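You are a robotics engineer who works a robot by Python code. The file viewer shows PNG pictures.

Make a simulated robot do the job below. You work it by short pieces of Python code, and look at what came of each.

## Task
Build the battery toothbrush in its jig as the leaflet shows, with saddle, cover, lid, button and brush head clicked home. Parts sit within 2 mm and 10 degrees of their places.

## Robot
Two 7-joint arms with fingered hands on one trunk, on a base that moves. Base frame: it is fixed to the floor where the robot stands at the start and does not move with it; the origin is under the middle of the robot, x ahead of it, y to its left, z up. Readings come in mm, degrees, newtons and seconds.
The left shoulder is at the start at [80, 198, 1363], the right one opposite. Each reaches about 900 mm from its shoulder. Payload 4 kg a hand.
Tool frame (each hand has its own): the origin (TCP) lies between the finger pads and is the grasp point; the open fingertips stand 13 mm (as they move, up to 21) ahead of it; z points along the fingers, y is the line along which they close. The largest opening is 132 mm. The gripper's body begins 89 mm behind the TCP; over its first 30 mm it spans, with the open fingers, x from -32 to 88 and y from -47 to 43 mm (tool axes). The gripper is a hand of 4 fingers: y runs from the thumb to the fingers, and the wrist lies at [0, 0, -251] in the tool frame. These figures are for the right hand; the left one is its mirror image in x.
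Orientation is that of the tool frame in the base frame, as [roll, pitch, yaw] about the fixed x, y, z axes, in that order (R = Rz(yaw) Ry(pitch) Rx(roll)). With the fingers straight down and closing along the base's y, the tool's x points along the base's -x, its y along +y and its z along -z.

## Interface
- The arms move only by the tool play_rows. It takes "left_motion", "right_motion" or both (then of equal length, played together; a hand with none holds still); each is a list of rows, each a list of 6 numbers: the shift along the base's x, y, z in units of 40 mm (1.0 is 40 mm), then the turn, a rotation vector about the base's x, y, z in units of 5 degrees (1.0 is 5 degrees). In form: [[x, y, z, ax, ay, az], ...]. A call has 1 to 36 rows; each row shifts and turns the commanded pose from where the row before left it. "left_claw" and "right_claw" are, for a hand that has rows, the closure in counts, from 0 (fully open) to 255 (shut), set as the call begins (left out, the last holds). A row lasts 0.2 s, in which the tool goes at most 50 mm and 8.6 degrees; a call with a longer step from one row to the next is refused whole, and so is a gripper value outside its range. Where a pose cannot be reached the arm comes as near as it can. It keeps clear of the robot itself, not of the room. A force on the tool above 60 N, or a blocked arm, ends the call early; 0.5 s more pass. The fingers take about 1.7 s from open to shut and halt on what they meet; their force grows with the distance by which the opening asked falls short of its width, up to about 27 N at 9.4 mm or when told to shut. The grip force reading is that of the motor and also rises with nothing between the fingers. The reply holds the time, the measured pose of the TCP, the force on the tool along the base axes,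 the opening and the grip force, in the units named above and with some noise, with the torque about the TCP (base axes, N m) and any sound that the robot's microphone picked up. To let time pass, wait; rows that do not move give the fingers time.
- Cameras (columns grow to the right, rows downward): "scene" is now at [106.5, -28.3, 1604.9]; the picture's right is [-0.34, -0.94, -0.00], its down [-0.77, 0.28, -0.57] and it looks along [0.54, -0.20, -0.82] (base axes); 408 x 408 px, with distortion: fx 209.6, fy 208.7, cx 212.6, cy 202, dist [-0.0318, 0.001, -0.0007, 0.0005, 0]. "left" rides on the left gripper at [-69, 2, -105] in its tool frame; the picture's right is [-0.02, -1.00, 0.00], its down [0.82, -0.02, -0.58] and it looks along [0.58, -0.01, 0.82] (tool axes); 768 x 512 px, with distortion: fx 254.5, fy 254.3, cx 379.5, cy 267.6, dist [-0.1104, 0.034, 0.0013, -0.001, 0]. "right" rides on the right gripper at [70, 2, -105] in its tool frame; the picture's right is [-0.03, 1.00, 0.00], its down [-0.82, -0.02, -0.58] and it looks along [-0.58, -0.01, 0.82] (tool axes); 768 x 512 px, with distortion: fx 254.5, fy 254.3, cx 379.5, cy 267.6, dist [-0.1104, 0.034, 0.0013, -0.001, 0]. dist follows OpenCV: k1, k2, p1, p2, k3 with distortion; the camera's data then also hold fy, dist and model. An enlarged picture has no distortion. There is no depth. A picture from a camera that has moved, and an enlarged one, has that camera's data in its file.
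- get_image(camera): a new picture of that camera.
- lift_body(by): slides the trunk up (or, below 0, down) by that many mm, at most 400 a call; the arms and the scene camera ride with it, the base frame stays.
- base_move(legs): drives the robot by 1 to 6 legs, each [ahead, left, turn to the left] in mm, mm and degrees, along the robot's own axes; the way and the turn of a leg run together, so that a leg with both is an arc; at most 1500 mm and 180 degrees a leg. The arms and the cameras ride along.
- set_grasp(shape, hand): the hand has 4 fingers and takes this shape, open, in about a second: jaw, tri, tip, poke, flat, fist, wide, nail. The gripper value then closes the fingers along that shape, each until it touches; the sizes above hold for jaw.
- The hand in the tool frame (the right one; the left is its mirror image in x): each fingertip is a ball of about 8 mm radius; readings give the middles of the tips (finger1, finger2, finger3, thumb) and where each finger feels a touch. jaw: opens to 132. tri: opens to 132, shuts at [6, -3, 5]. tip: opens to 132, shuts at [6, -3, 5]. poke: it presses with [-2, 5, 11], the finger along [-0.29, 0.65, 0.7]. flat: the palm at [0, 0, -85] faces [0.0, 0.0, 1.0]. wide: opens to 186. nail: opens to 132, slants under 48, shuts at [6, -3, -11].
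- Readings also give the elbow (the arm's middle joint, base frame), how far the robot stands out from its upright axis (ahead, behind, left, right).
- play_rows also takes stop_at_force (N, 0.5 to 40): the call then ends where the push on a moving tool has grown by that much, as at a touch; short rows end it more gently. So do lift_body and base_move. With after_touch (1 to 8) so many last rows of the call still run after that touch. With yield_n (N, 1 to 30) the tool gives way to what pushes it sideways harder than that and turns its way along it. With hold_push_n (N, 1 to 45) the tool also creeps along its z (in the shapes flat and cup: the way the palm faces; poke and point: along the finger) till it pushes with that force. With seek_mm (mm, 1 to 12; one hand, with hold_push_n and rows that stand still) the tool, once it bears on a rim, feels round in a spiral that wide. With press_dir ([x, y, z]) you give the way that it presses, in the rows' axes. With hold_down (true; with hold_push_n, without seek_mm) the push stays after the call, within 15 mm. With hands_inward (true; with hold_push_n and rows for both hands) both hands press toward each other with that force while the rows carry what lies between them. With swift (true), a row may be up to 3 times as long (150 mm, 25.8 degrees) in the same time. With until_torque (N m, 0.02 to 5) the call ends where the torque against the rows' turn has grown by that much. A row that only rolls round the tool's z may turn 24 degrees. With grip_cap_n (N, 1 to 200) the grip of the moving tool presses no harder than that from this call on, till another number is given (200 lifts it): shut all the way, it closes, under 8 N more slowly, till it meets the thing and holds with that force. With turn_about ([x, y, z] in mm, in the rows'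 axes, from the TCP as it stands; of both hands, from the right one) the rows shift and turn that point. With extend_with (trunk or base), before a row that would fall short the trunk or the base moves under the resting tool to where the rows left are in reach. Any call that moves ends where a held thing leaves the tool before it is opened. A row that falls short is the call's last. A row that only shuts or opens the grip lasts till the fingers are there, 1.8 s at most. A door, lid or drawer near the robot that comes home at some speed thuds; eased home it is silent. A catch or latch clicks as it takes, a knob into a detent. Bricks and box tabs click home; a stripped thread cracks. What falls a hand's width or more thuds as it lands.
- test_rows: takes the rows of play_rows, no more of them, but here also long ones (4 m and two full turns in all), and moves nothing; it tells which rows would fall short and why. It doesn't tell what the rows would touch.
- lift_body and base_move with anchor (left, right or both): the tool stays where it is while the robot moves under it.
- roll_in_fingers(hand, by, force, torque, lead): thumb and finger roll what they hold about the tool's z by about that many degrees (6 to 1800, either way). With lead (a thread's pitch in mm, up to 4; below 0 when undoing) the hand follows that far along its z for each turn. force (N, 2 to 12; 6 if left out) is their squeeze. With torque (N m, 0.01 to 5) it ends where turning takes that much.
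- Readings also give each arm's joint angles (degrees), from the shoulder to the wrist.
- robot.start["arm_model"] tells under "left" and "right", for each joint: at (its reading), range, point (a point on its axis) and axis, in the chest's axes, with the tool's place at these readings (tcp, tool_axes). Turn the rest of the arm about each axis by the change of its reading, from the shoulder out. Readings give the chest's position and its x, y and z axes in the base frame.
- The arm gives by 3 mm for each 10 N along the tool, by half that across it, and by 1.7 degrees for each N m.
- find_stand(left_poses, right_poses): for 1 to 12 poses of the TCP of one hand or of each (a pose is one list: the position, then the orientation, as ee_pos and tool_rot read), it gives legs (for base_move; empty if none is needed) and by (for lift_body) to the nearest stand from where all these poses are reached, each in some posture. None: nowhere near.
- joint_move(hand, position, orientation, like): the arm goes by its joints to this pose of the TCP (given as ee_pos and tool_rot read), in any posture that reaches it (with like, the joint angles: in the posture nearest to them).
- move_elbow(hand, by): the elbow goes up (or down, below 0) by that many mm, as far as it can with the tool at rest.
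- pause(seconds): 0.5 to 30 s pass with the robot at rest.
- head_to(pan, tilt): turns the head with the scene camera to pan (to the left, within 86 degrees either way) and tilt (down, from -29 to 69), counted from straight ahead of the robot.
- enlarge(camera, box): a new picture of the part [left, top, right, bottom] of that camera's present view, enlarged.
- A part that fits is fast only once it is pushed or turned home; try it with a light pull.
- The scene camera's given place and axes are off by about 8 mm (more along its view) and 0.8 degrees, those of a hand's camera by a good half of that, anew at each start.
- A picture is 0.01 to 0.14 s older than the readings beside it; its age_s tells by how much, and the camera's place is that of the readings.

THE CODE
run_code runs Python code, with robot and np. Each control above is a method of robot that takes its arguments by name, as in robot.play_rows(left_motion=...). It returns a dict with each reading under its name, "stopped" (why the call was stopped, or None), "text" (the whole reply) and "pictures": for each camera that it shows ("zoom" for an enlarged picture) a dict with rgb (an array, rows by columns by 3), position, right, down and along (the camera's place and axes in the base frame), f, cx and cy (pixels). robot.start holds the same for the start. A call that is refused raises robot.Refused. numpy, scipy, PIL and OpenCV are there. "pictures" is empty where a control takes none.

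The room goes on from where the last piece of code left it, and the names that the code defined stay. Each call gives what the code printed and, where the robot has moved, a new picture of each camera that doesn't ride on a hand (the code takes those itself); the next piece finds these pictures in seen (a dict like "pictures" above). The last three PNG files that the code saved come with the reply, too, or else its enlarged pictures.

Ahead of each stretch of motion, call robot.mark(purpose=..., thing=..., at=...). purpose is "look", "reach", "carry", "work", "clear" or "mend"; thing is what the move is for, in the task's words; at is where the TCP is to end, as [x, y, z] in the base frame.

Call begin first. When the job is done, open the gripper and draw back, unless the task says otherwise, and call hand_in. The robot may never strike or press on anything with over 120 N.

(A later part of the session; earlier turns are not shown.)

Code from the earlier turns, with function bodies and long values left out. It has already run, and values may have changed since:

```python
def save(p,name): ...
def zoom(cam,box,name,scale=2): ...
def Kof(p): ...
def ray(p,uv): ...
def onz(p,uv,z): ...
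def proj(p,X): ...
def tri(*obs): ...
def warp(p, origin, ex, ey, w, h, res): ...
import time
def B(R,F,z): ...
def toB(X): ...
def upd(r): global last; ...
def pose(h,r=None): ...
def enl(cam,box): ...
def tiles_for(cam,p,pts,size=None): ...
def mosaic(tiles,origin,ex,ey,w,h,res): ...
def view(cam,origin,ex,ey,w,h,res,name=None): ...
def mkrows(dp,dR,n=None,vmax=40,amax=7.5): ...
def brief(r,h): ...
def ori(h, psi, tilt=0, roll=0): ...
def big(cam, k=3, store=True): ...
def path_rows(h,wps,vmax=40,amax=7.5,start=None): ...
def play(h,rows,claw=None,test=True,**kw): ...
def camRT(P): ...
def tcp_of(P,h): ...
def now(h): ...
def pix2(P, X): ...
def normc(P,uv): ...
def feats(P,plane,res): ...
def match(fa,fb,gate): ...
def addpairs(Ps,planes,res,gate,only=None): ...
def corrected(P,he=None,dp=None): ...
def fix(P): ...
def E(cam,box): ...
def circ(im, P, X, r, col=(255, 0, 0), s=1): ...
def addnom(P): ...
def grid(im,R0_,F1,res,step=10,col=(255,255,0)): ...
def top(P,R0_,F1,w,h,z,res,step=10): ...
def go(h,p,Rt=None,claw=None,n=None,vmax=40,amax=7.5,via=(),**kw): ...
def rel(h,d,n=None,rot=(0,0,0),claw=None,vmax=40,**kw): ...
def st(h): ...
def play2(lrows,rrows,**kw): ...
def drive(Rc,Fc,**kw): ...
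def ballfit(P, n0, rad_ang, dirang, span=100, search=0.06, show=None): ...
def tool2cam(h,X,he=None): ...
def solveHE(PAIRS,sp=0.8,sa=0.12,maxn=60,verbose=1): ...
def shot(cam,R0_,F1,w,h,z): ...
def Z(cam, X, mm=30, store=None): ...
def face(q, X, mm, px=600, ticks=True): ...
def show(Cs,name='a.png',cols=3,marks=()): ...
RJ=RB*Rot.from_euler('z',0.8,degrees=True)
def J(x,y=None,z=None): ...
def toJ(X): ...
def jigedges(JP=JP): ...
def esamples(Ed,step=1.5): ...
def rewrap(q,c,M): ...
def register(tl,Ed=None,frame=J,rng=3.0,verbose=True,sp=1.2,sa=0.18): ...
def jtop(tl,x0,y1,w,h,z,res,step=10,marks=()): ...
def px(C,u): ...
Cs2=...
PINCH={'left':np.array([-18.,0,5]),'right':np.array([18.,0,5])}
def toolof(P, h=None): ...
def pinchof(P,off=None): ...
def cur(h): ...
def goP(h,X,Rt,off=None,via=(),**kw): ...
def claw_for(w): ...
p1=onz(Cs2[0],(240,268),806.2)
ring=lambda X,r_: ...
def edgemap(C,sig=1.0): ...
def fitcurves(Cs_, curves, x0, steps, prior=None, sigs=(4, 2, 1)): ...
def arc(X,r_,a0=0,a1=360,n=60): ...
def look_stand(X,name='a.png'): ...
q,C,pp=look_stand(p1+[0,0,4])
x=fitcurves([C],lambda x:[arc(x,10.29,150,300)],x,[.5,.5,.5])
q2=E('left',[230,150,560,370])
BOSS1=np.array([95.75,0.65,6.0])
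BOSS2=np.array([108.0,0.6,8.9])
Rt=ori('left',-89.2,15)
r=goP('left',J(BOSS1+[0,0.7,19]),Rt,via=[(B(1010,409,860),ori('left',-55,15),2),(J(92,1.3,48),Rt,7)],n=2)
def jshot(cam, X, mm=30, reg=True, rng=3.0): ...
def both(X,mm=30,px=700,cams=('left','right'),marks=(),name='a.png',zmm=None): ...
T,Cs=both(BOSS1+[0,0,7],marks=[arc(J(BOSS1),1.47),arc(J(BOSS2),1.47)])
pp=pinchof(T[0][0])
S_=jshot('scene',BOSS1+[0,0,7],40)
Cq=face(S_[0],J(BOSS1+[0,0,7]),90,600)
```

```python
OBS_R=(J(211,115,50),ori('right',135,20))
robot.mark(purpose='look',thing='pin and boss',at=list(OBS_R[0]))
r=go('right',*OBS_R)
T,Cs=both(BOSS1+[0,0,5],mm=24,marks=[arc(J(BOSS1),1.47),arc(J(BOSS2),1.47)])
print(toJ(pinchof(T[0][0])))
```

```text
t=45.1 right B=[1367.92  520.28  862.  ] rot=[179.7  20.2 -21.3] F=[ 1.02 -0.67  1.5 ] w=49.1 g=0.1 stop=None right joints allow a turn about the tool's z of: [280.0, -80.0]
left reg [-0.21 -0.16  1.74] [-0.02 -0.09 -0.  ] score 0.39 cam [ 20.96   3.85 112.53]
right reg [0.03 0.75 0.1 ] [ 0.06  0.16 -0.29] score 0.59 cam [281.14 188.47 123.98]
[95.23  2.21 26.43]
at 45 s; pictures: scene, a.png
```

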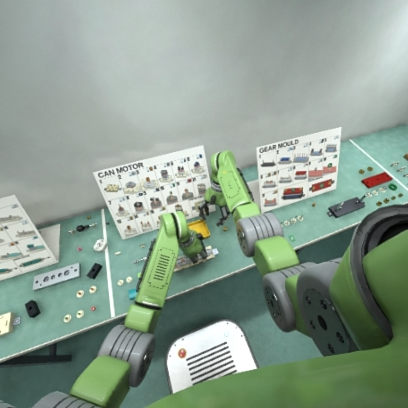

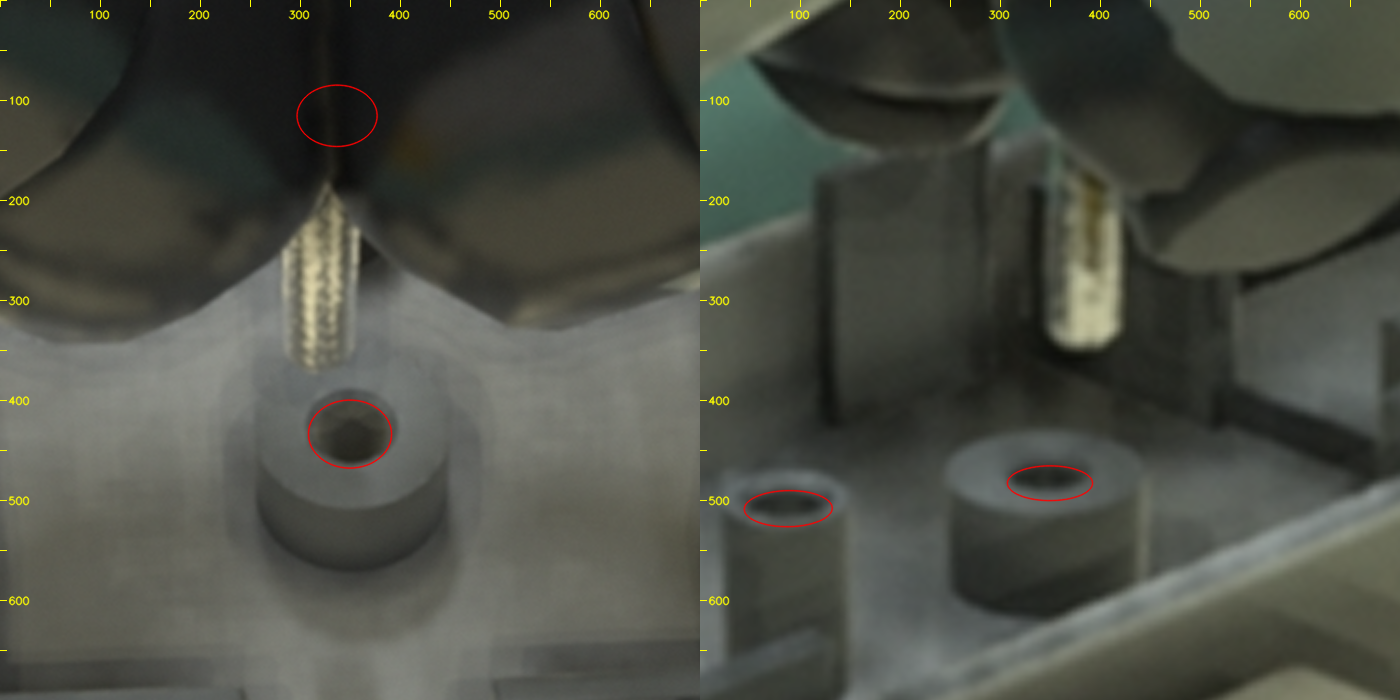

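```python
def tj(*uv,Cs_=None):
    Cs_=Cs_ or Cs;X,e=tri(*[(C,u) for C,u in zip(Cs_,uv) if u is not None]);return toJ(X),e
def relJ(h,d,n=None,rot=(0,0,0),claw=None,vmax=40,**kw):
    return play(h,mkrows(RJ.apply(d),RJ.apply(rot),n,vmax),claw,**kw)
hole,e1=tj((352,425),(344,472));tip,e2=tj((317,352),(384,344));print(hole,e1,tip,e2,'in hand',tip-toJ(pinchof(T[0][0])))
d=hole-tip+[0,0,1.5];print(d)
r=relJ('left',d,n=2)
T,Cs=both(BOSS1+[0,0,2],mm=20,marks=[arc(J(hole),1.6)])
print(toJ(pinchof(T[0][0])))
```

```text
[95.86  0.53  6.39] [0.03, 0.03] [95.31  1.82 11.45] [0.05, 0.05] in hand [  0.09  -0.39 -14.97]
[ 0.55 -1.28 -3.57]
t=45.8 left B=[1270.35  404.57  844.7 ] rot=[180.  -14.9 -65.7] F=[ 0.18 -0.08  0.8 ] w=0.3 g=6.1 stop=None left joints allow a turn about the tool's z of: [170.0, -170.0]
left reg [-0.78  0.18  1.15] [-0.05 -0.06  0.03] score 0.38 cam [ 20.87   3.31 109.73]
right reg [0.07 0.53 0.3 ] [ 0.09  0.17 -0.29] score 0.6 cam [281.24 188.12 124.08]
[95.16  1.58 23.66]
at 46 s; pictures: scene, a.png
```

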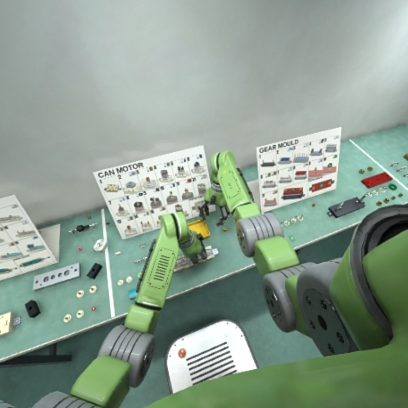

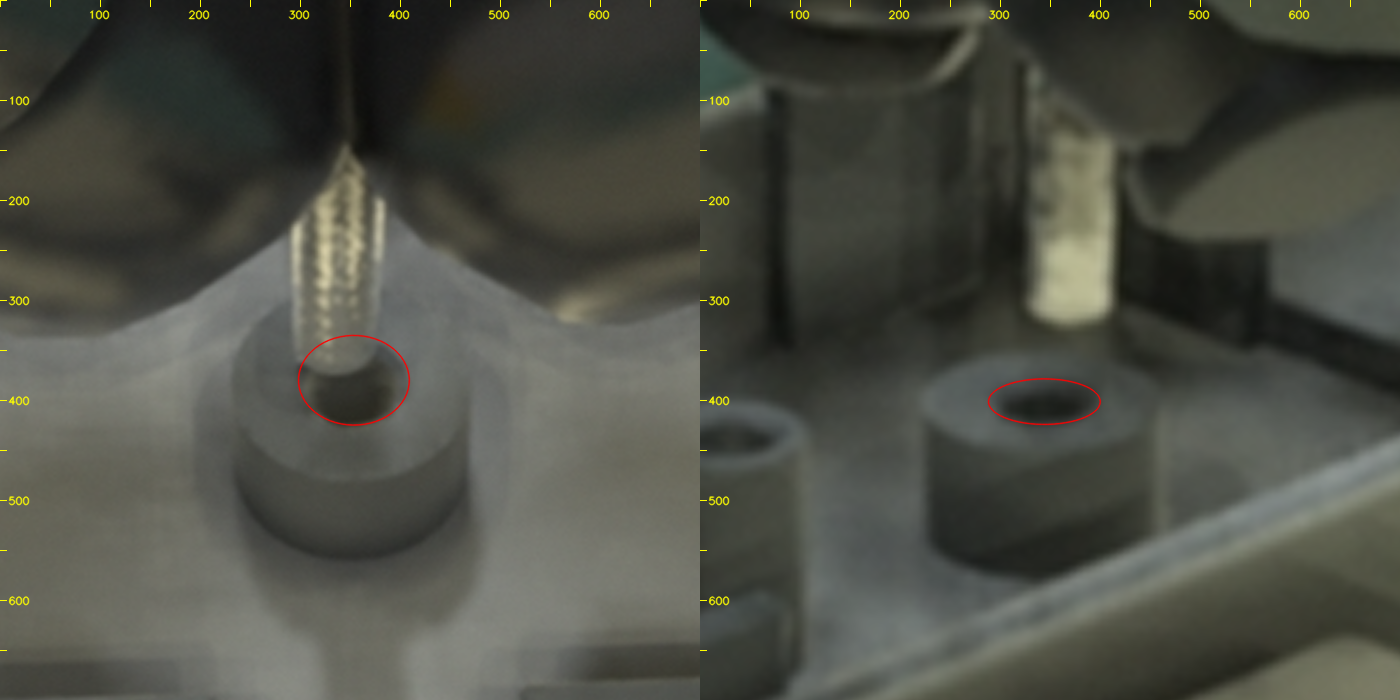

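```python
hole,e1=tj((351,380),(342,401));tip,e2=tj((335,353),(369,316));print(hole,e1,tip,e2,'in hand',tip-toJ(pinchof(T[0][0])))
d=hole-tip+[0,0,0.8];print(d)
r=relJ('left',d,n=2)
T,Cs=both(BOSS1+[0,0,2],mm=20,marks=[arc(J(hole),1.6)])
print(toJ(pinchof(T[0][0])))
```

```text
[95.89  0.56  6.38] [0.06, 0.06] [95.11  0.98  8.88] [0.14, 0.14] in hand [ -0.05  -0.61 -14.78]
[ 0.78 -0.42 -1.7 ]
t=46.7 left B=[1270.67  402.57  844.  ] rot=[179.9 -14.9 -65.7] F=[-0.35  0.7   0.7 ] w=0.3 g=6.1 stop=None left joints allow a turn about the tool's z of: [170.0, -170.0]
left reg [-0.19 -0.5   1.93] [-0.09 -0.05 -0.1 ] score 0.37 cam [ 21.58   2.67 108.11]
right reg [0.14 0.61 0.42] [ 0.09  0.17 -0.28] score 0.59 cam [281.35 188.3  124.  ]
[95.72  0.69 21.9 ]
at 47 s; pictures: scene, a.png
```

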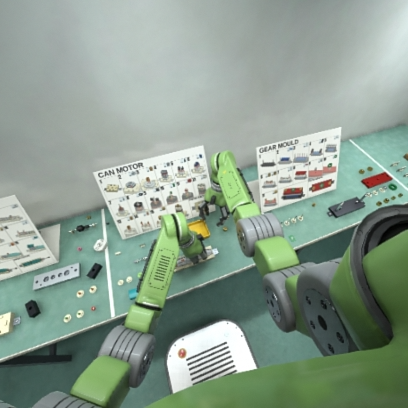

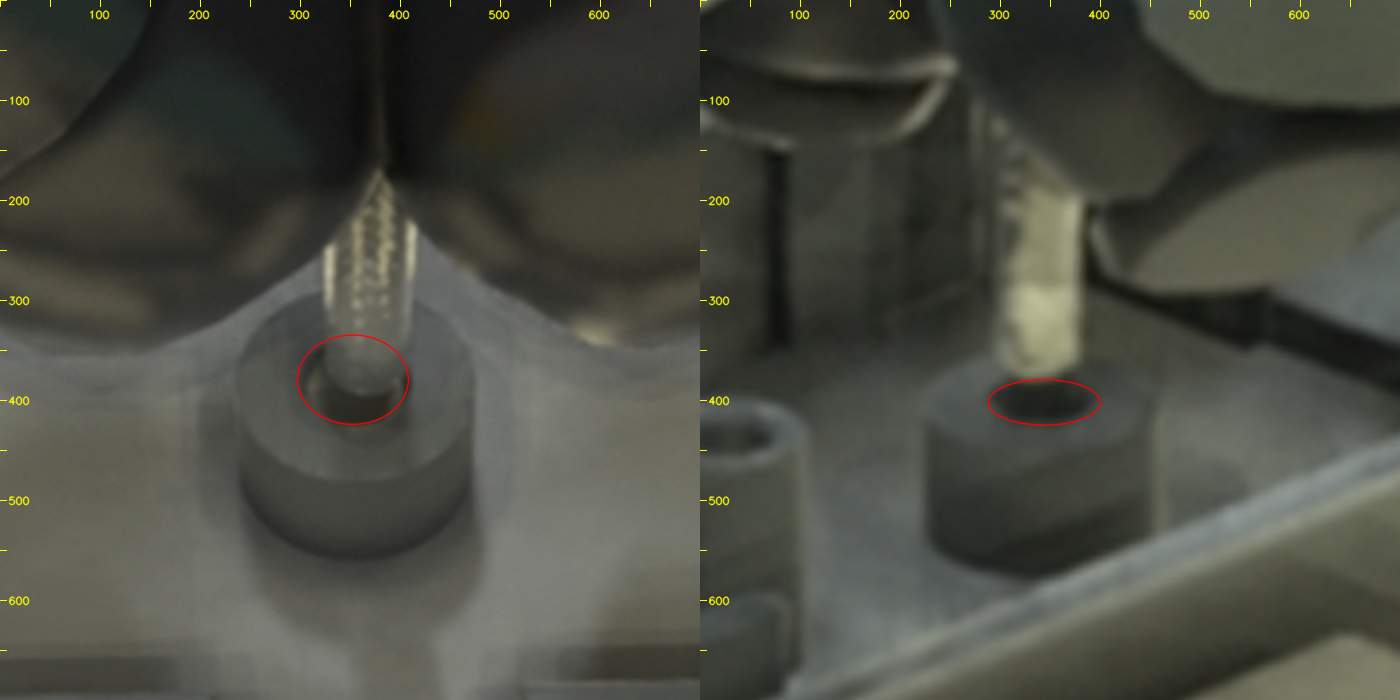

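```python
r=relJ('left',[0.1,0.2,-4.6],n=5,stop_at_force=3)
print(r.get('left_touch'))
T,Cs=both(BOSS1+[0,0,3],mm=34,marks=[arc(J(hole),1.6)])
print(toJ(pinchof(T[0][0])))
```

```text
t=48.2 left B=[1270.44  402.55  838.5 ] rot=[179.9 -14.9 -65.7] F=[-0.45 -0.02 -0.4 ] w=0.3 g=6.1 stop=None left joints allow a turn about the tool's z of: [170.0, -170.0]
[[-18.1, 1.9, 4.9], None, None, [-18.8, -0.1, 4.9]]
left reg [-0.52 -0.09  0.57] [ 0.11  0.06 -0.01] score 0.35 cam [ 22.69   2.09 103.35]
right reg [0.18 0.72 0.6 ] [ 0.11  0.15 -0.27] score 0.54 cam [281.39 188.4  124.17]
[96.76  0.37 17.09]
at 48 s; pictures: scene, a.png
```

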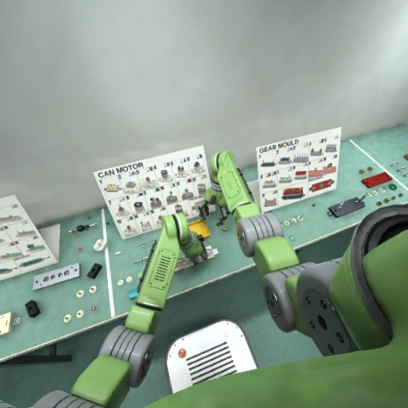

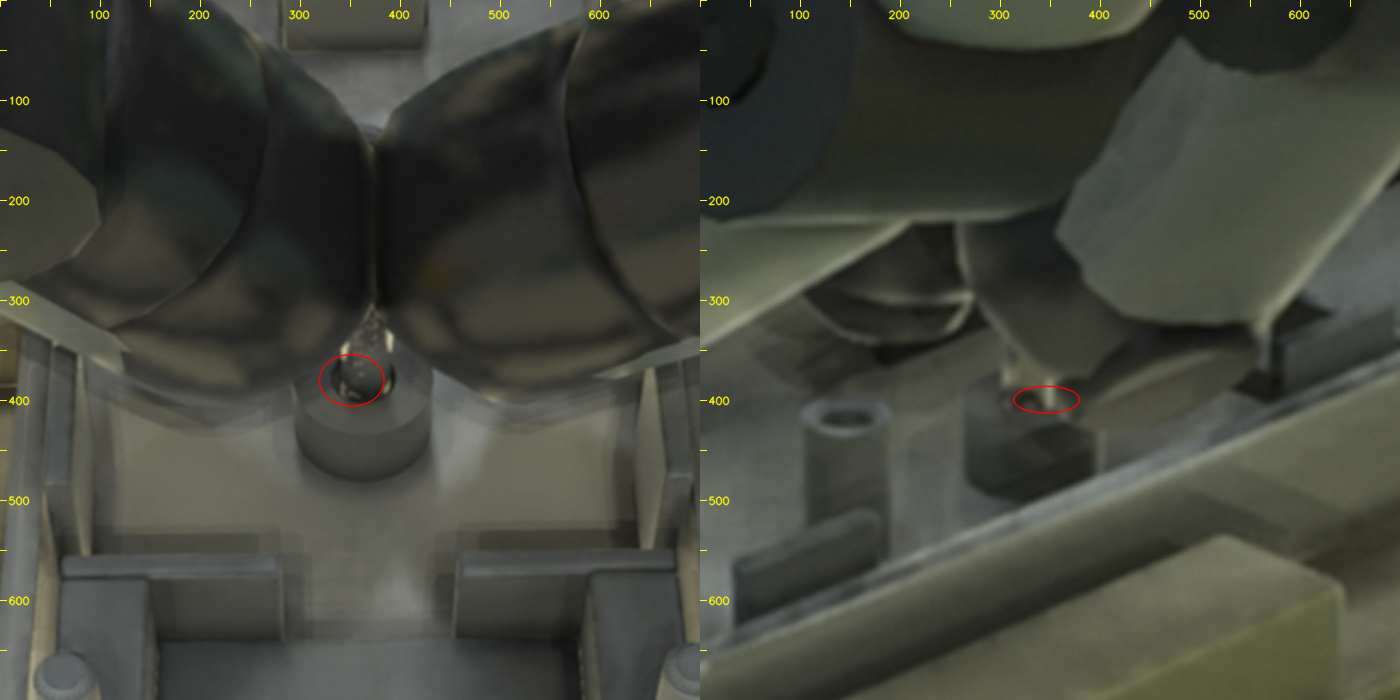

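```python
robot.mark(purpose='clear',thing='first pin',at=list(now('left')[0]+[0,0,14]))
r=play('left',mkrows([0,0,1],[0,0,0],2)+mkrows([0,0,13],[0,0,0],2),claw=claw_for(6))
T,Cs=both(BOSS1+[0,0,6],mm=30,marks=[arc(J(hole),1.6)])
print(toJ(pinchof(T[0][0])))
```

```text
t=49.9 left B=[1270.55  402.29  853.6 ] rot=[180.  -14.9 -65.7] F=[ 0.05 -0.13  0.8 ] w=6.7 g=0.1 stop=None left joints allow a turn about the tool's z of: [170.0, -170.0]
left reg [-2.03  0.56  0.83] [ 0.08 -0.07  0.15] score 0.41 cam [ 22.3    2.56 117.51]
right reg [0.04 0.69 0.64] [ 0.11  0.12 -0.26] score 0.61 cam [281.21 188.28 124.21]
[96.58  1.14 31.42]
at 50 s; pictures: scene, a.png
```

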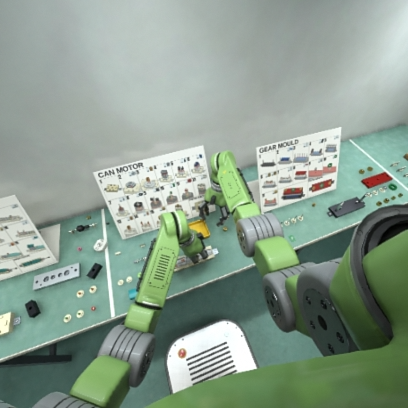

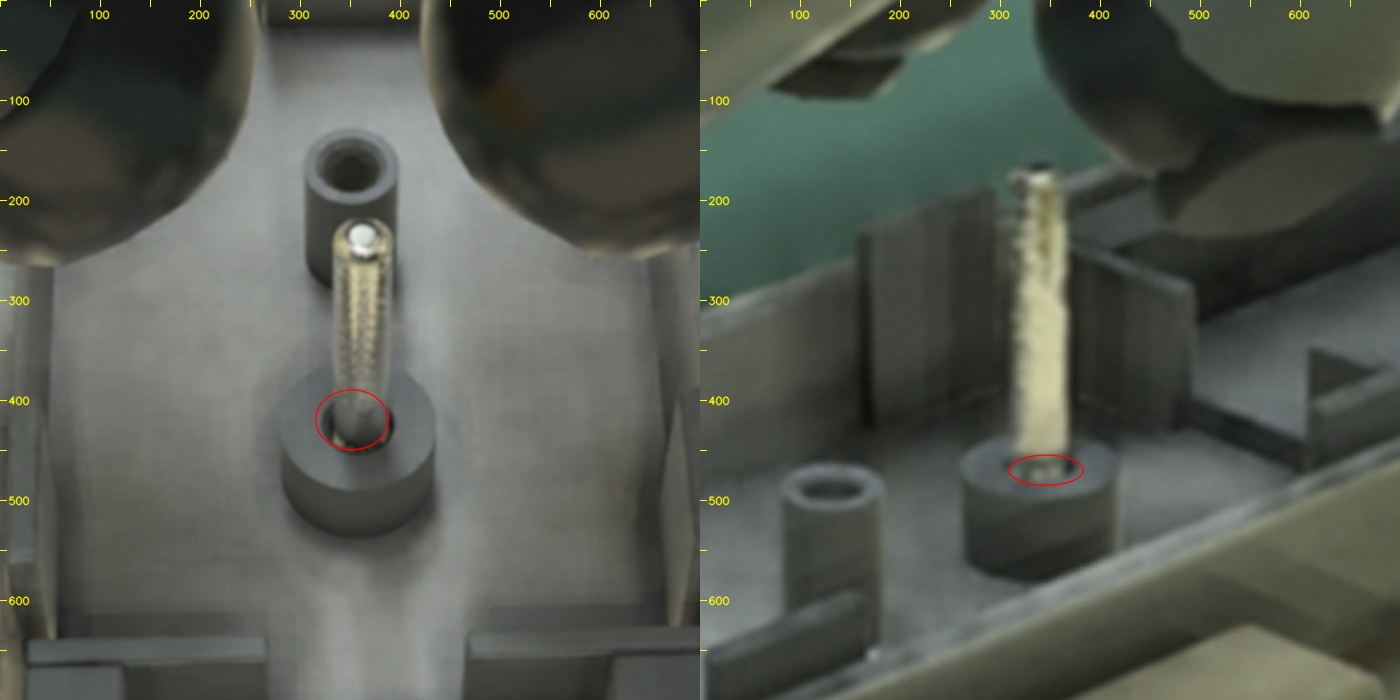

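```python
print('pin top',tj((362,236),(337,168)),'hole1',tj((358,423),(341,465)),'hole2',tj((352,165),(132,488)))
```

```text
pin top (array([95.77,  0.06, 20.15]), [0.11, 0.11]) hole1 (array([95.73,  0.21,  6.4 ]), [0.08, 0.08]) hole2 (array([108.05,   0.19,   9.21]), [0.04, 0.04])
at 50 s; pictures: none, as the robot has not moved
```

```python
PINCH['left']=np.array([-18.,0.5,5])
Rt=ori('left',-89.2,15);p2=B(957.6,409.8,806.2)
robot.mark(purpose='reach',thing='second pin',at=list(p2+[0,0,10]-Rt.apply(PINCH['left'])))
r=goP('left',p2+[0,0,17],Rt,via=[(J(85,1,42),Rt,1),(B(975,409.8,842),Rt,7)],n=2,claw=claw_for(11))
q,C,pp=look_stand(p2+[0,0,4])
x=fitcurves([C],lambda x:[arc(x,10.29,60,300)],p2-[0,0,4.2],[1.5,1.5,1],sigs=(12,6,3,1));print('stand',toB(x),'pinch',toB(pp))
show([C],marks=[arc(x,10.29),x+[0,0,16.0],pp])
```

```text
t=52.9 left B=[974.43 409.97 831.6 ] rot=[179.8 -15.  -65.2] F=[-1.03 -0.09  0.6 ] w=11.9 g=0.0 stop=None left joints allow a turn about the tool's z of: [120.0, -230.0]
stand [956.52 408.31 801.72] pinch [955.53 409.68 822.54]
at 53 s; pictures: scene, a.png
```

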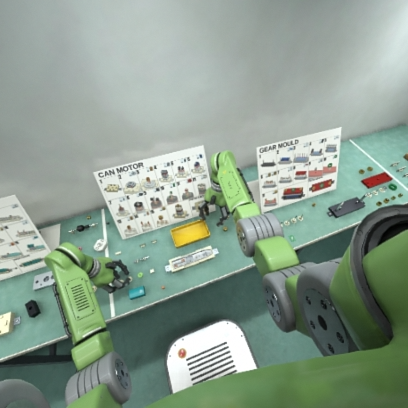

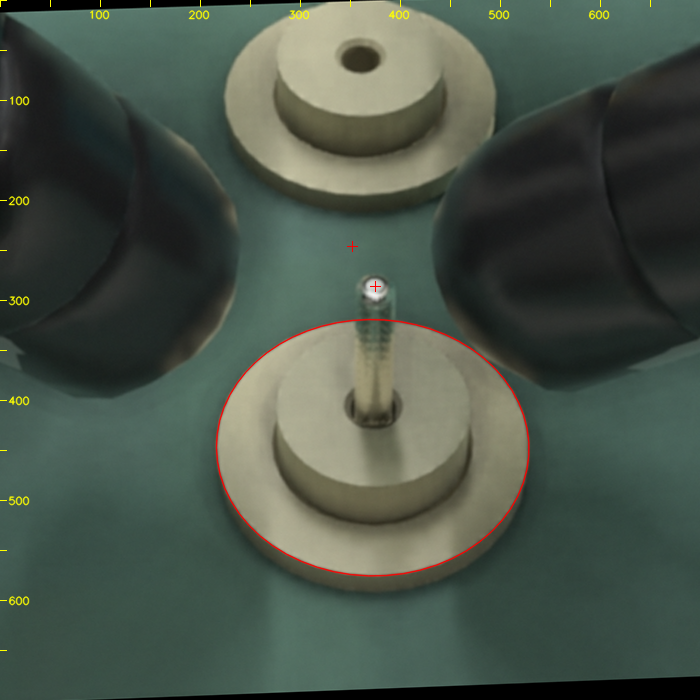

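```python
r=rel('left',[1.4,-1.7,-6.7],n=2)
q,C,pp=look_stand(p2+[0,0,4])
x=fitcurves([C],lambda x:[arc(x,10.29,100,260)],x,[1.5,1.5,1],sigs=(8,4,2,1));d=toB(x)+[0,0,14]-toB(pp);print('stand',toB(x),'pinch',toB(pp),d)
C0=C
if np.abs(d).max()<0.9:
    r=rel('left',np.clip(d,-.5,.5),n=1,claw=255,grip_cap_n=6);print(r['left_fingertips'],r.get('left_touch'))
    q,C,pp=look_stand(p2+[0,0,4]);x=fitcurves([C],lambda x:[arc(x,10.29,100,260)],x,[1.5,1.5,1],sigs=(8,4,2,1));print(toB(x)-toB(pp))
show([C0,C],marks=[pp])
```

```text
t=53.8 left B=[976.31 409.03 825.6 ] rot=[179.8 -15.  -65.2] F=[ 0.98  0.   -0.2 ] w=11.9 g=0.2 stop=None left joints allow a turn about the tool's z of: [120.0, -230.0]
stand [958.45 408.84 801.36] pinch [959.67 409.09 815.18] [-1.22 -0.25  0.19]
at 54 s; pictures: scene, a.png
```

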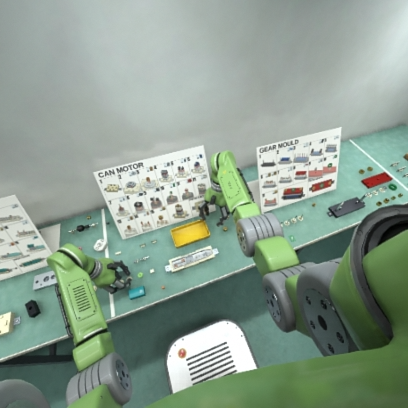

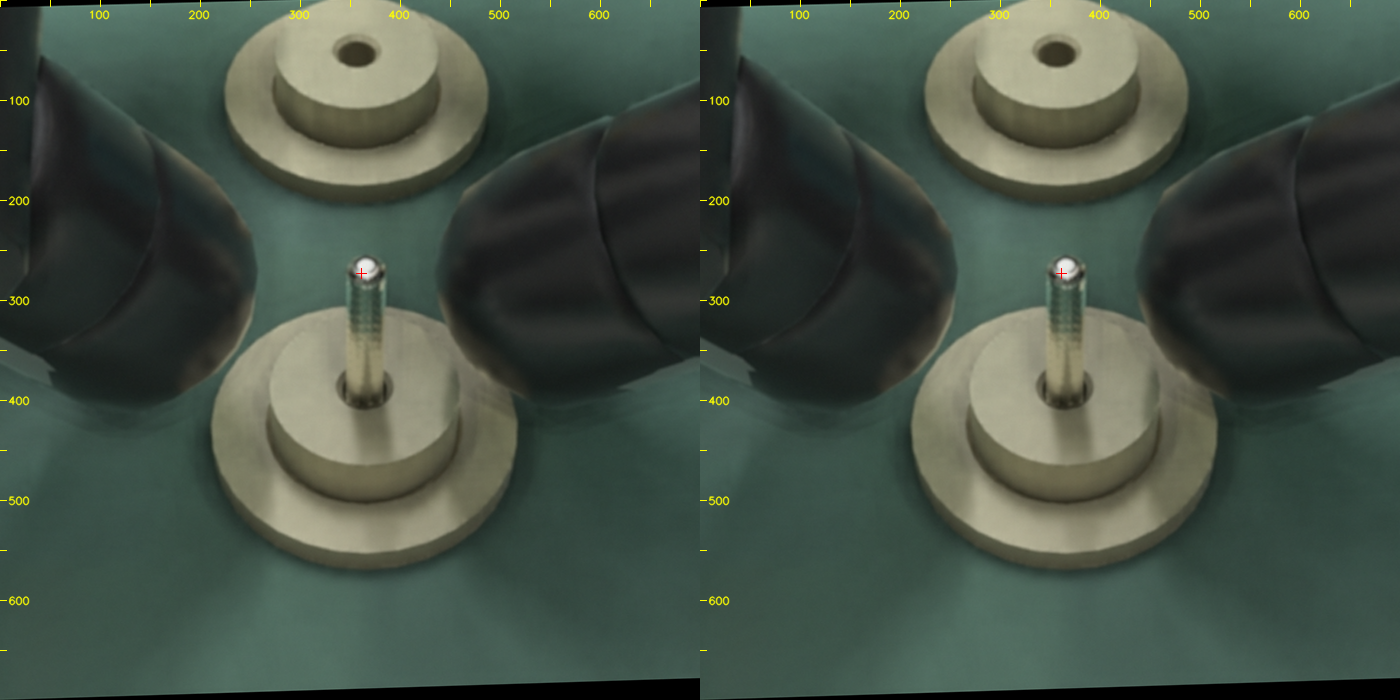

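```python
time.sleep(1.0)
q,C,pp=look_stand(p2+[0,0,4]);x=fitcurves([C],lambda x:[arc(x,10.29,100,260)],x,[1.5,1.5,1],sigs=(8,4,2,1));d=toB(x)+[0,0,14]-toB(pp);print(d,toB(pp))
r=rel('left',[d[0],d[1],0],n=1)
for k in range(2):
    q,C,pp=look_stand(p2+[0,0,4]);x=fitcurves([C],lambda x:[arc(x,10.29,100,260)],x,[1.5,1.5,1],sigs=(8,4,2,1));d=toB(x)+[0,0,14]-toB(pp);print(d,toB(pp));time.sleep(1)
if np.abs(d).max()<0.9:
    r=rel('left',[0,0,0],n=1,claw=255,grip_cap_n=6);print(r['left_fingertips'],r.get('left_touch'))
    q,C,pp=look_stand(p2+[0,0,4]);x=fitcurves([C],lambda x:[arc(x,10.29,100,260)],x,[1.5,1.5,1],sigs=(8,4,2,1));print(toB(x)-toB(pp))
show([C],marks=[pp])
```

```text
[-1.05 -0.25 -0.1 ] [959.67 409.09 815.18]
t=54.2 left B=[973.3  408.17 825.9 ] rot=[179.8 -15.  -65.2] F=[ 0.25  0.33 -0.3 ] w=11.9 g=0.0 stop=None left joints allow a turn about the tool's z of: [120.0, -230.0]
[ 0.31  0.62 -0.41] [957.99 408.43 815.02]
[ 0.3   0.62 -0.39] [957.99 408.43 815.02]
t=55.4 left B=[973.3  408.17 825.9 ] rot=[179.8 -15.  -65.2] F=[-0.21 -0.23  0.  ] w=0.5 g=6.0 stop=None left joints allow a turn about the tool's z of: [120.0, -230.0]
[[-17.7, 6.1, 5.2], [17.8, 5.7, 5.3], [18.3, -5.7, 5.8], [-18.0, -8.2, 5.5]] [[-17.4, 0.3, 5.4], None, None, [-17.6, -1.9, 4.5]]
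[  0.3    0.67 -14.22]
at 55 s; pictures: scene, a.png
```

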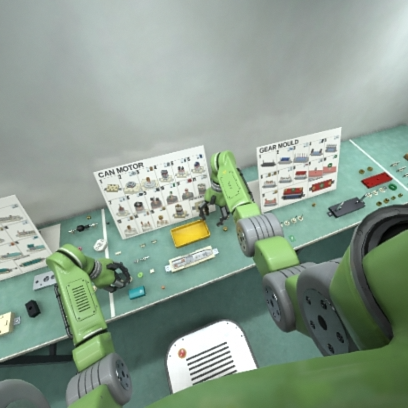

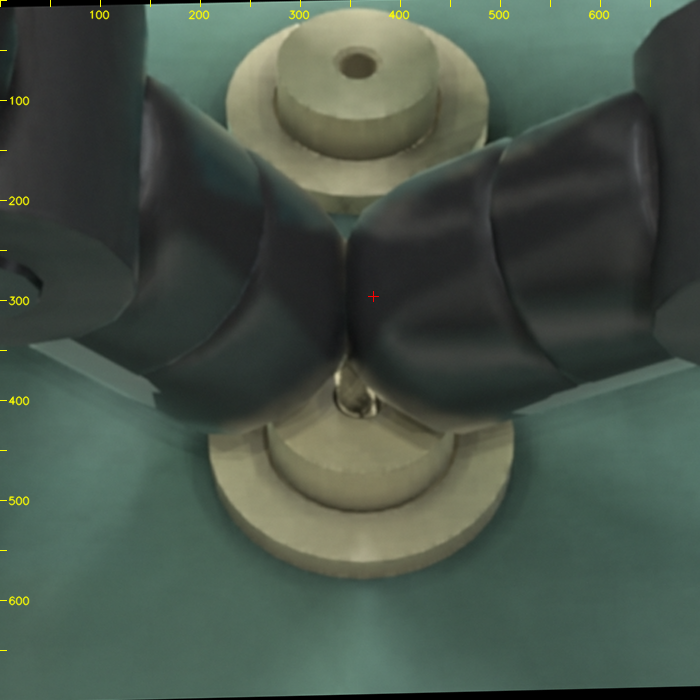

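```python
H2=np.array([108.05,0.2,9.2])
robot.mark(purpose='carry',thing='second pin',at=list(J(H2+[0,0,9])-Rt.apply(PINCH['left'])))
r=rel('left',[0,0,10],n=2)
r=goP('left',J(H2+[0,0,19]),Rt,off=[-18,-0.5,5],via=[(B(985,409,858),Rt,2),(J(104,0.3,46),Rt,8)],n=2)
print(r['left_fingertips'],r.get('left_touch'))
T,Cs=both(H2+[0,0,5],mm=24,marks=[arc(J(H2),1.6)])
print(toJ(pinchof(T[0][0])))
```

```text
t=56.1 left B=[973.59 407.83 834.7 ] rot=[179.8 -15.  -65.2] F=[ 0.52 -0.56 -0.5 ] w=0.0 g=3.5 stop=None left joints allow a turn about the tool's z of: [120.0, -230.0]
t=59.6 left B=[1281.16  404.04  851.7 ] rot=[-179.8  -14.9  -65.4] F=[-0.46  0.2  -0.9 ] w=0.8 g=3.0 stop=None left joints allow a turn about the tool's z of: [170.0, -170.0]
[[-18.0, 6.2, 5.5], [17.8, 5.7, 5.3], [18.3, -5.7, 5.8], [-18.0, -8.2, 5.5]] [[-16.7, -0.2, 5.1], None, None, [-17.4, -2.3, 5.5]]
left reg [-0.47 -0.14  1.61] [-0.05  0.17  0.01] score 0.36 cam [ 32.6    2.62 117.5 ]
right reg [0.05 0.82 0.83] [ 0.15  0.11 -0.26] score 0.6 cam [281.26 188.51 124.4 ]
[106.25   1.31  30.86]
at 60 s; pictures: scene, a.png
```

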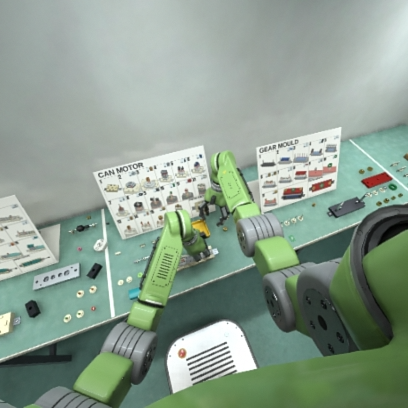

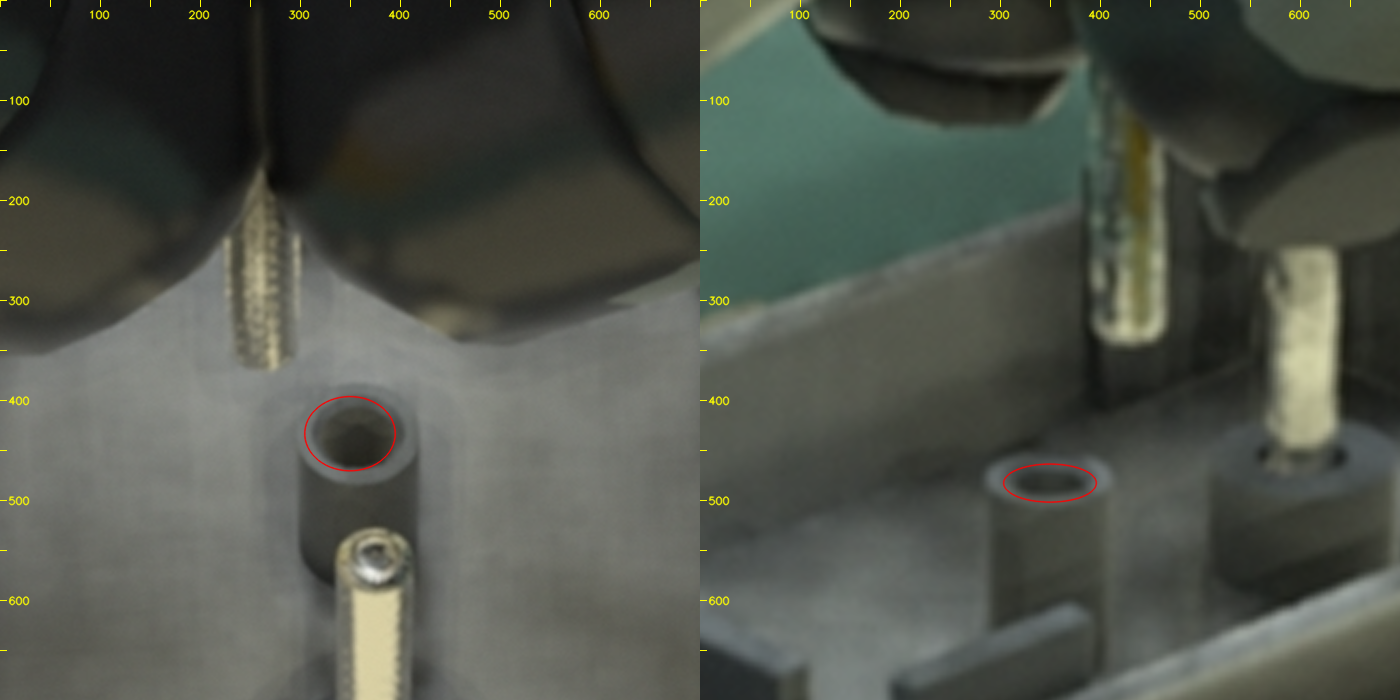

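```python
hole,e1=tj((358,434),(349,480));tip,e2=tj((265,353),(429,336));print(hole,e1,tip,e2,'in hand',tip-toJ(pinchof(T[0][0])))
d=hole-tip+[0,0,1.3];print(d)
r=relJ('left',d,n=2)
T,Cs=both(H2+[0,0,2],mm=20,marks=[arc(J(hole),1.6)])
print(toJ(pinchof(T[0][0])))
```

```text
[107.93  -0.05   9.21] [0.07, 0.07] [107.11   3.12  15.37] [0.04, 0.04] in hand [  0.85   1.82 -15.49]
[ 0.82 -3.17 -4.86]
t=60.3 left B=[1282.34  401.01  847.1 ] rot=[-179.7  -14.9  -65.4] F=[-0.76  0.01 -0.9 ] w=0.8 g=3.2 stop=None left joints allow a turn about the tool's z of: [170.0, -170.0]
left reg [0.28 0.77 1.69] [-0.01  0.22 -0.01] score 0.37 cam [ 33.93  -0.46 112.98]
right reg [-0.08  0.8   0.63] [ 0.12  0.13 -0.24] score 0.6 cam [281.22 188.44 124.31]
[107.54  -1.51  26.31]
at 60 s; pictures: scene, a.png
```

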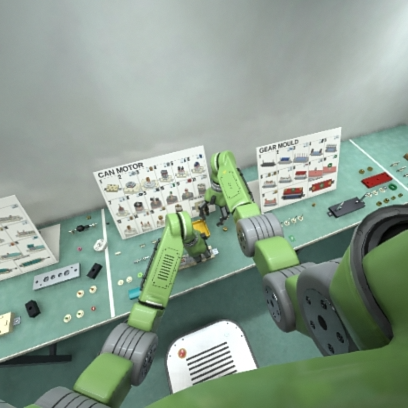

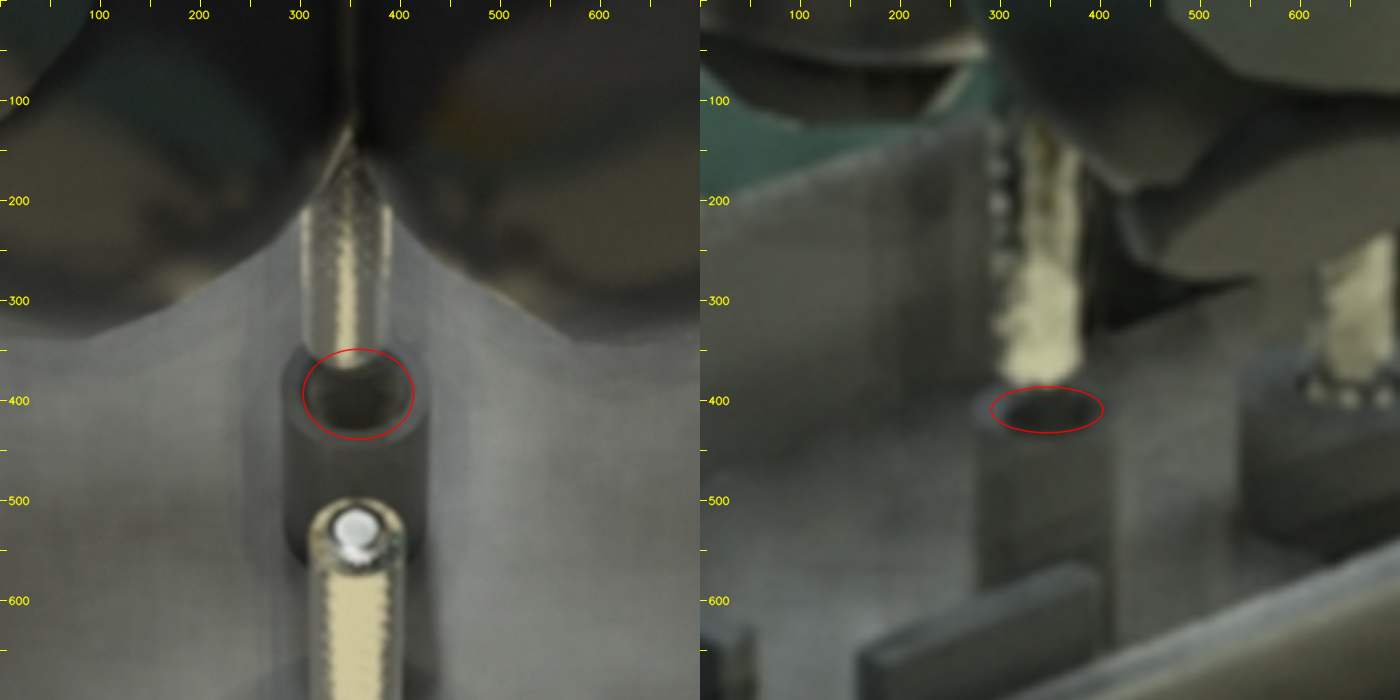

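```python
hole,e1=tj((356,391),(346,409));tip,e2=tj((346,346),(335,376));print(hole,e1,tip,e2,'in hand',tip-toJ(pinchof(T[0][0])))
d=hole-tip
r=play('left',mkrows(RJ.apply([d[0],d[1],-0.8]),[0,0,0],1)+mkrows([0,0,-8.8],[0,0,0],8),stop_at_force=2.5)
print(r.get('left_touch'))
T,Cs=both(H2+[-3,0,3],mm=34,marks=[arc(J(hole),1.6)])
print(toJ(pinchof(T[0][0])))
```

```text
[107.99   0.     9.25] [0.01, 0.01] [108.66   0.29  10.57] [0.03, 0.03] in hand [  1.11   1.79 -15.74]
t=62.3 left B=[1281.34  401.23  837.9 ] rot=[-179.7  -14.9  -65.4] F=[-0.28  1.11  1.8 ] w=0.1 g=2.4 stop=None left joints allow a turn about the tool's z of: [170.0, -170.0]
[[-17.2, 1.1, 5.7], None, None, [-17.0, -1.8, 5.2]]
left reg [-0.78  0.2   1.12] [-0.11 -0.05 -0.02] score 0.33 cam [ 32.98  -0.54 103.41]
right reg [0.15 0.51 0.99] [ 0.22  0.11 -0.28] score 0.55 cam [281.28 188.01 124.66]
[106.98  -1.83  17.07]
at 62 s; pictures: scene, a.png
```

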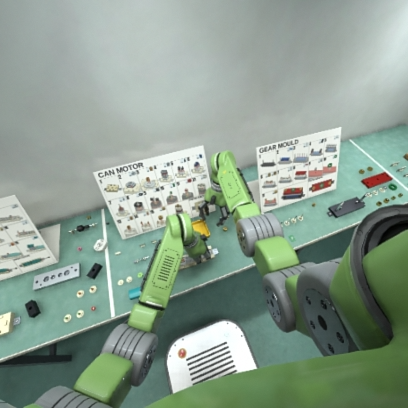

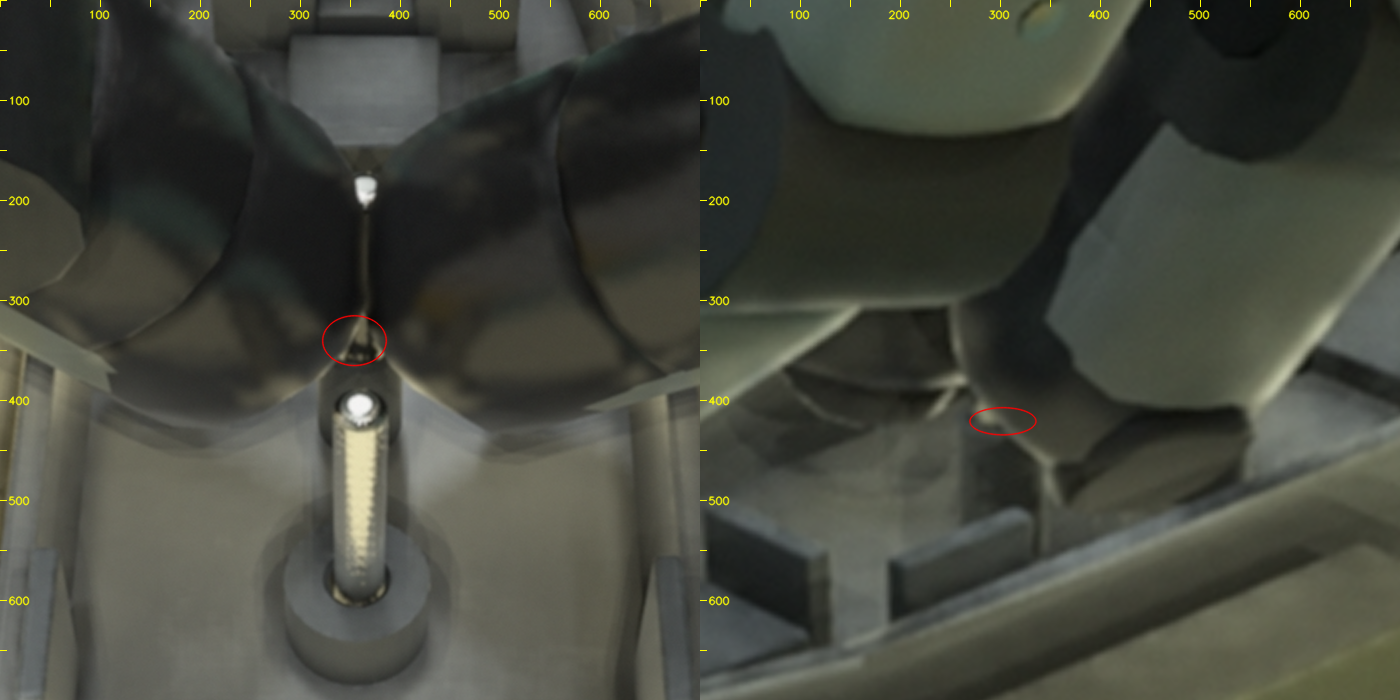

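```python
robot.mark(purpose='clear',thing='second pin',at=list(now('left')[0]+[0,0,24]))
r=play('left',mkrows([0,0,1],[0,0,0],2)+mkrows([0,0,22],[0,0,0],2),claw=claw_for(7))
T,Cs=both(H2+[-6,0,5],mm=32)
print(toJ(pinchof(T[0][0])))
```

```text
t=64.3 left B=[1281.72  400.85  860.6 ] rot=[-179.7  -14.9  -65.4] F=[-0.23  0.21  0.6 ] w=6.9 g=0.0 stop=None left joints allow a turn about the tool's z of: [170.0, -170.0]
left reg [-0.75  0.47  1.94] [-0.07  0.11 -0.04] score 0.37 cam [ 33.09  -1.29 125.23]
right reg [-0.26  0.8   0.58] [ 0.1   0.11 -0.23] score 0.61 cam [281.03 188.44 124.06]
[106.79  -2.46  38.63]
at 64 s; pictures: scene, a.png
```

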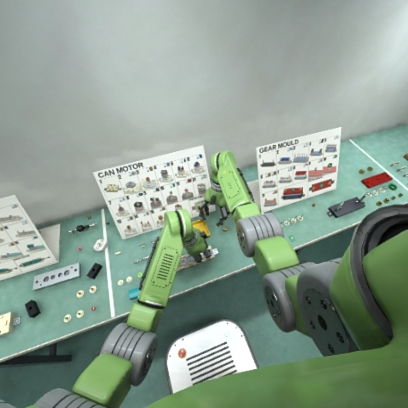

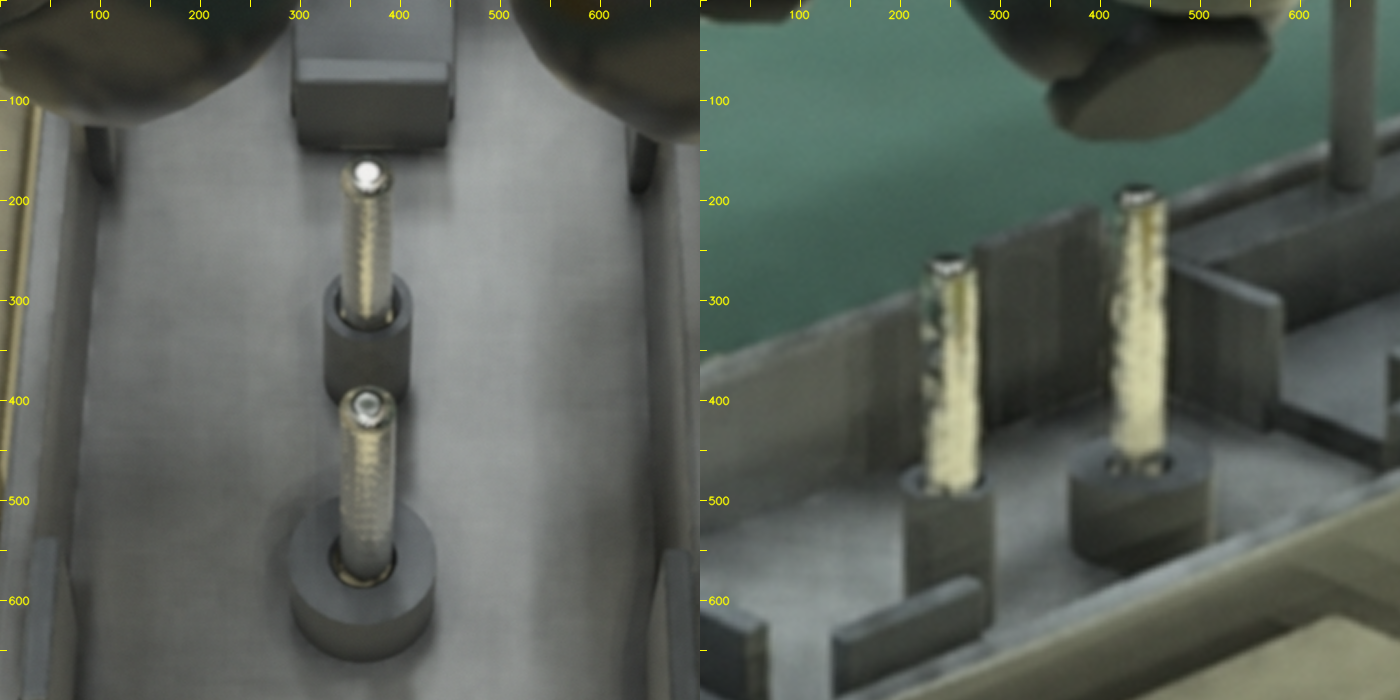

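```python
PT2=tj((367,173),(247,260));PT1=tj((367,403),(436,191));print(PT1,PT2,tj((363,560),(440,463)),tj((367,303),(248,485)))
G=Cs2[2];print(toB(G['position']))
for nm,u,z in [('pinion top',(238,203),813.6),('disc ctr',(238,268),808.5),('rim L',(51,268),809.5),('rim R',(425,268),809.5)]:
    print(nm,toB(onz(G,u,z)))
# heights along the gear's axis and near rim
def height_on(C,u,xy):
    o,v=ray(C,u);t=((np.array(xy)[:2]-o[:2])@v[:2])/(v[:2]@v[:2]);return (o+t*v)[2]
gc=onz(G,(238,203),813.6);lk=(gc-G['position']);lk[2]=0;lk/=np.linalg.norm(lk)
print('pinion foot',height_on(G,(238,296),gc-lk*2.3),'rim top',height_on(G,(237,419),gc-lk*9.75),'rim bottom',height_on(G,(237,439),gc-lk*9.75),'block foot',height_on(G,(237,465),gc-lk*6.1))
```

```text
(array([95.74, -0.67, 20.03]), [0.02, 0.02]) (array([107.79,  -0.45,  20.03]), [0.01, 0.01]) (array([95.42, -0.59,  6.23]), [0.01, 0.01]) (array([107.87,  -0.47,   9.02]), [0.07, 0.07])
[926.34 409.14 952.07]
pinion top [1032.88  410.39  813.6 ]
disc ctr [1032.51  410.4   808.5 ]
rim L [1031.71  420.11  809.5 ]
rim R [1031.83  400.67  809.5 ]
pinion foot 808.6660226178976 rim top 808.3029746962147 rim bottom 806.4729649515425 block foot 798.465269945126
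at 64 s; pictures: none, as the robot has not moved
```

```python
g=B(1031.6,410.2,810.2);PINCH['left']=np.array([-18.,0,5])
robot.mark(purpose='reach',thing='green gear',at=list(g-Rt.apply(PINCH['left'])))
r=goP('left',g+[0,0,11],Rt,via=[(J(90,0,44),Rt,1),(B(1050,410,845),Rt,5)],n=2,claw=claw_for(28))
q=Z('left',g,70);C=face(q,g,50,800);pp=pinchof(q)
x=fitcurves([C],lambda x:[arc(x,7.55,-110,110)],g,[1.5,1.5,.5],sigs=(8,4,2,1));print(toB(x),toB(pp))
show([C],marks=[arc(x,7.55),arc(x,9.7),x+[0,0,5.2],pp])
```

```text
t=66.9 left B=[1048.15  411.25  831.1 ] rot=[180.  -15.3 -65.3] F=[0.43 0.47 0.3 ] w=26.2 g=0.1 stop=None left joints allow a turn about the tool's z of: [130.0, -210.0]
[1022.81  408.97  822.4 ] [1030.86  411.01  822.28]
at 67 s; pictures: scene, a.png
```

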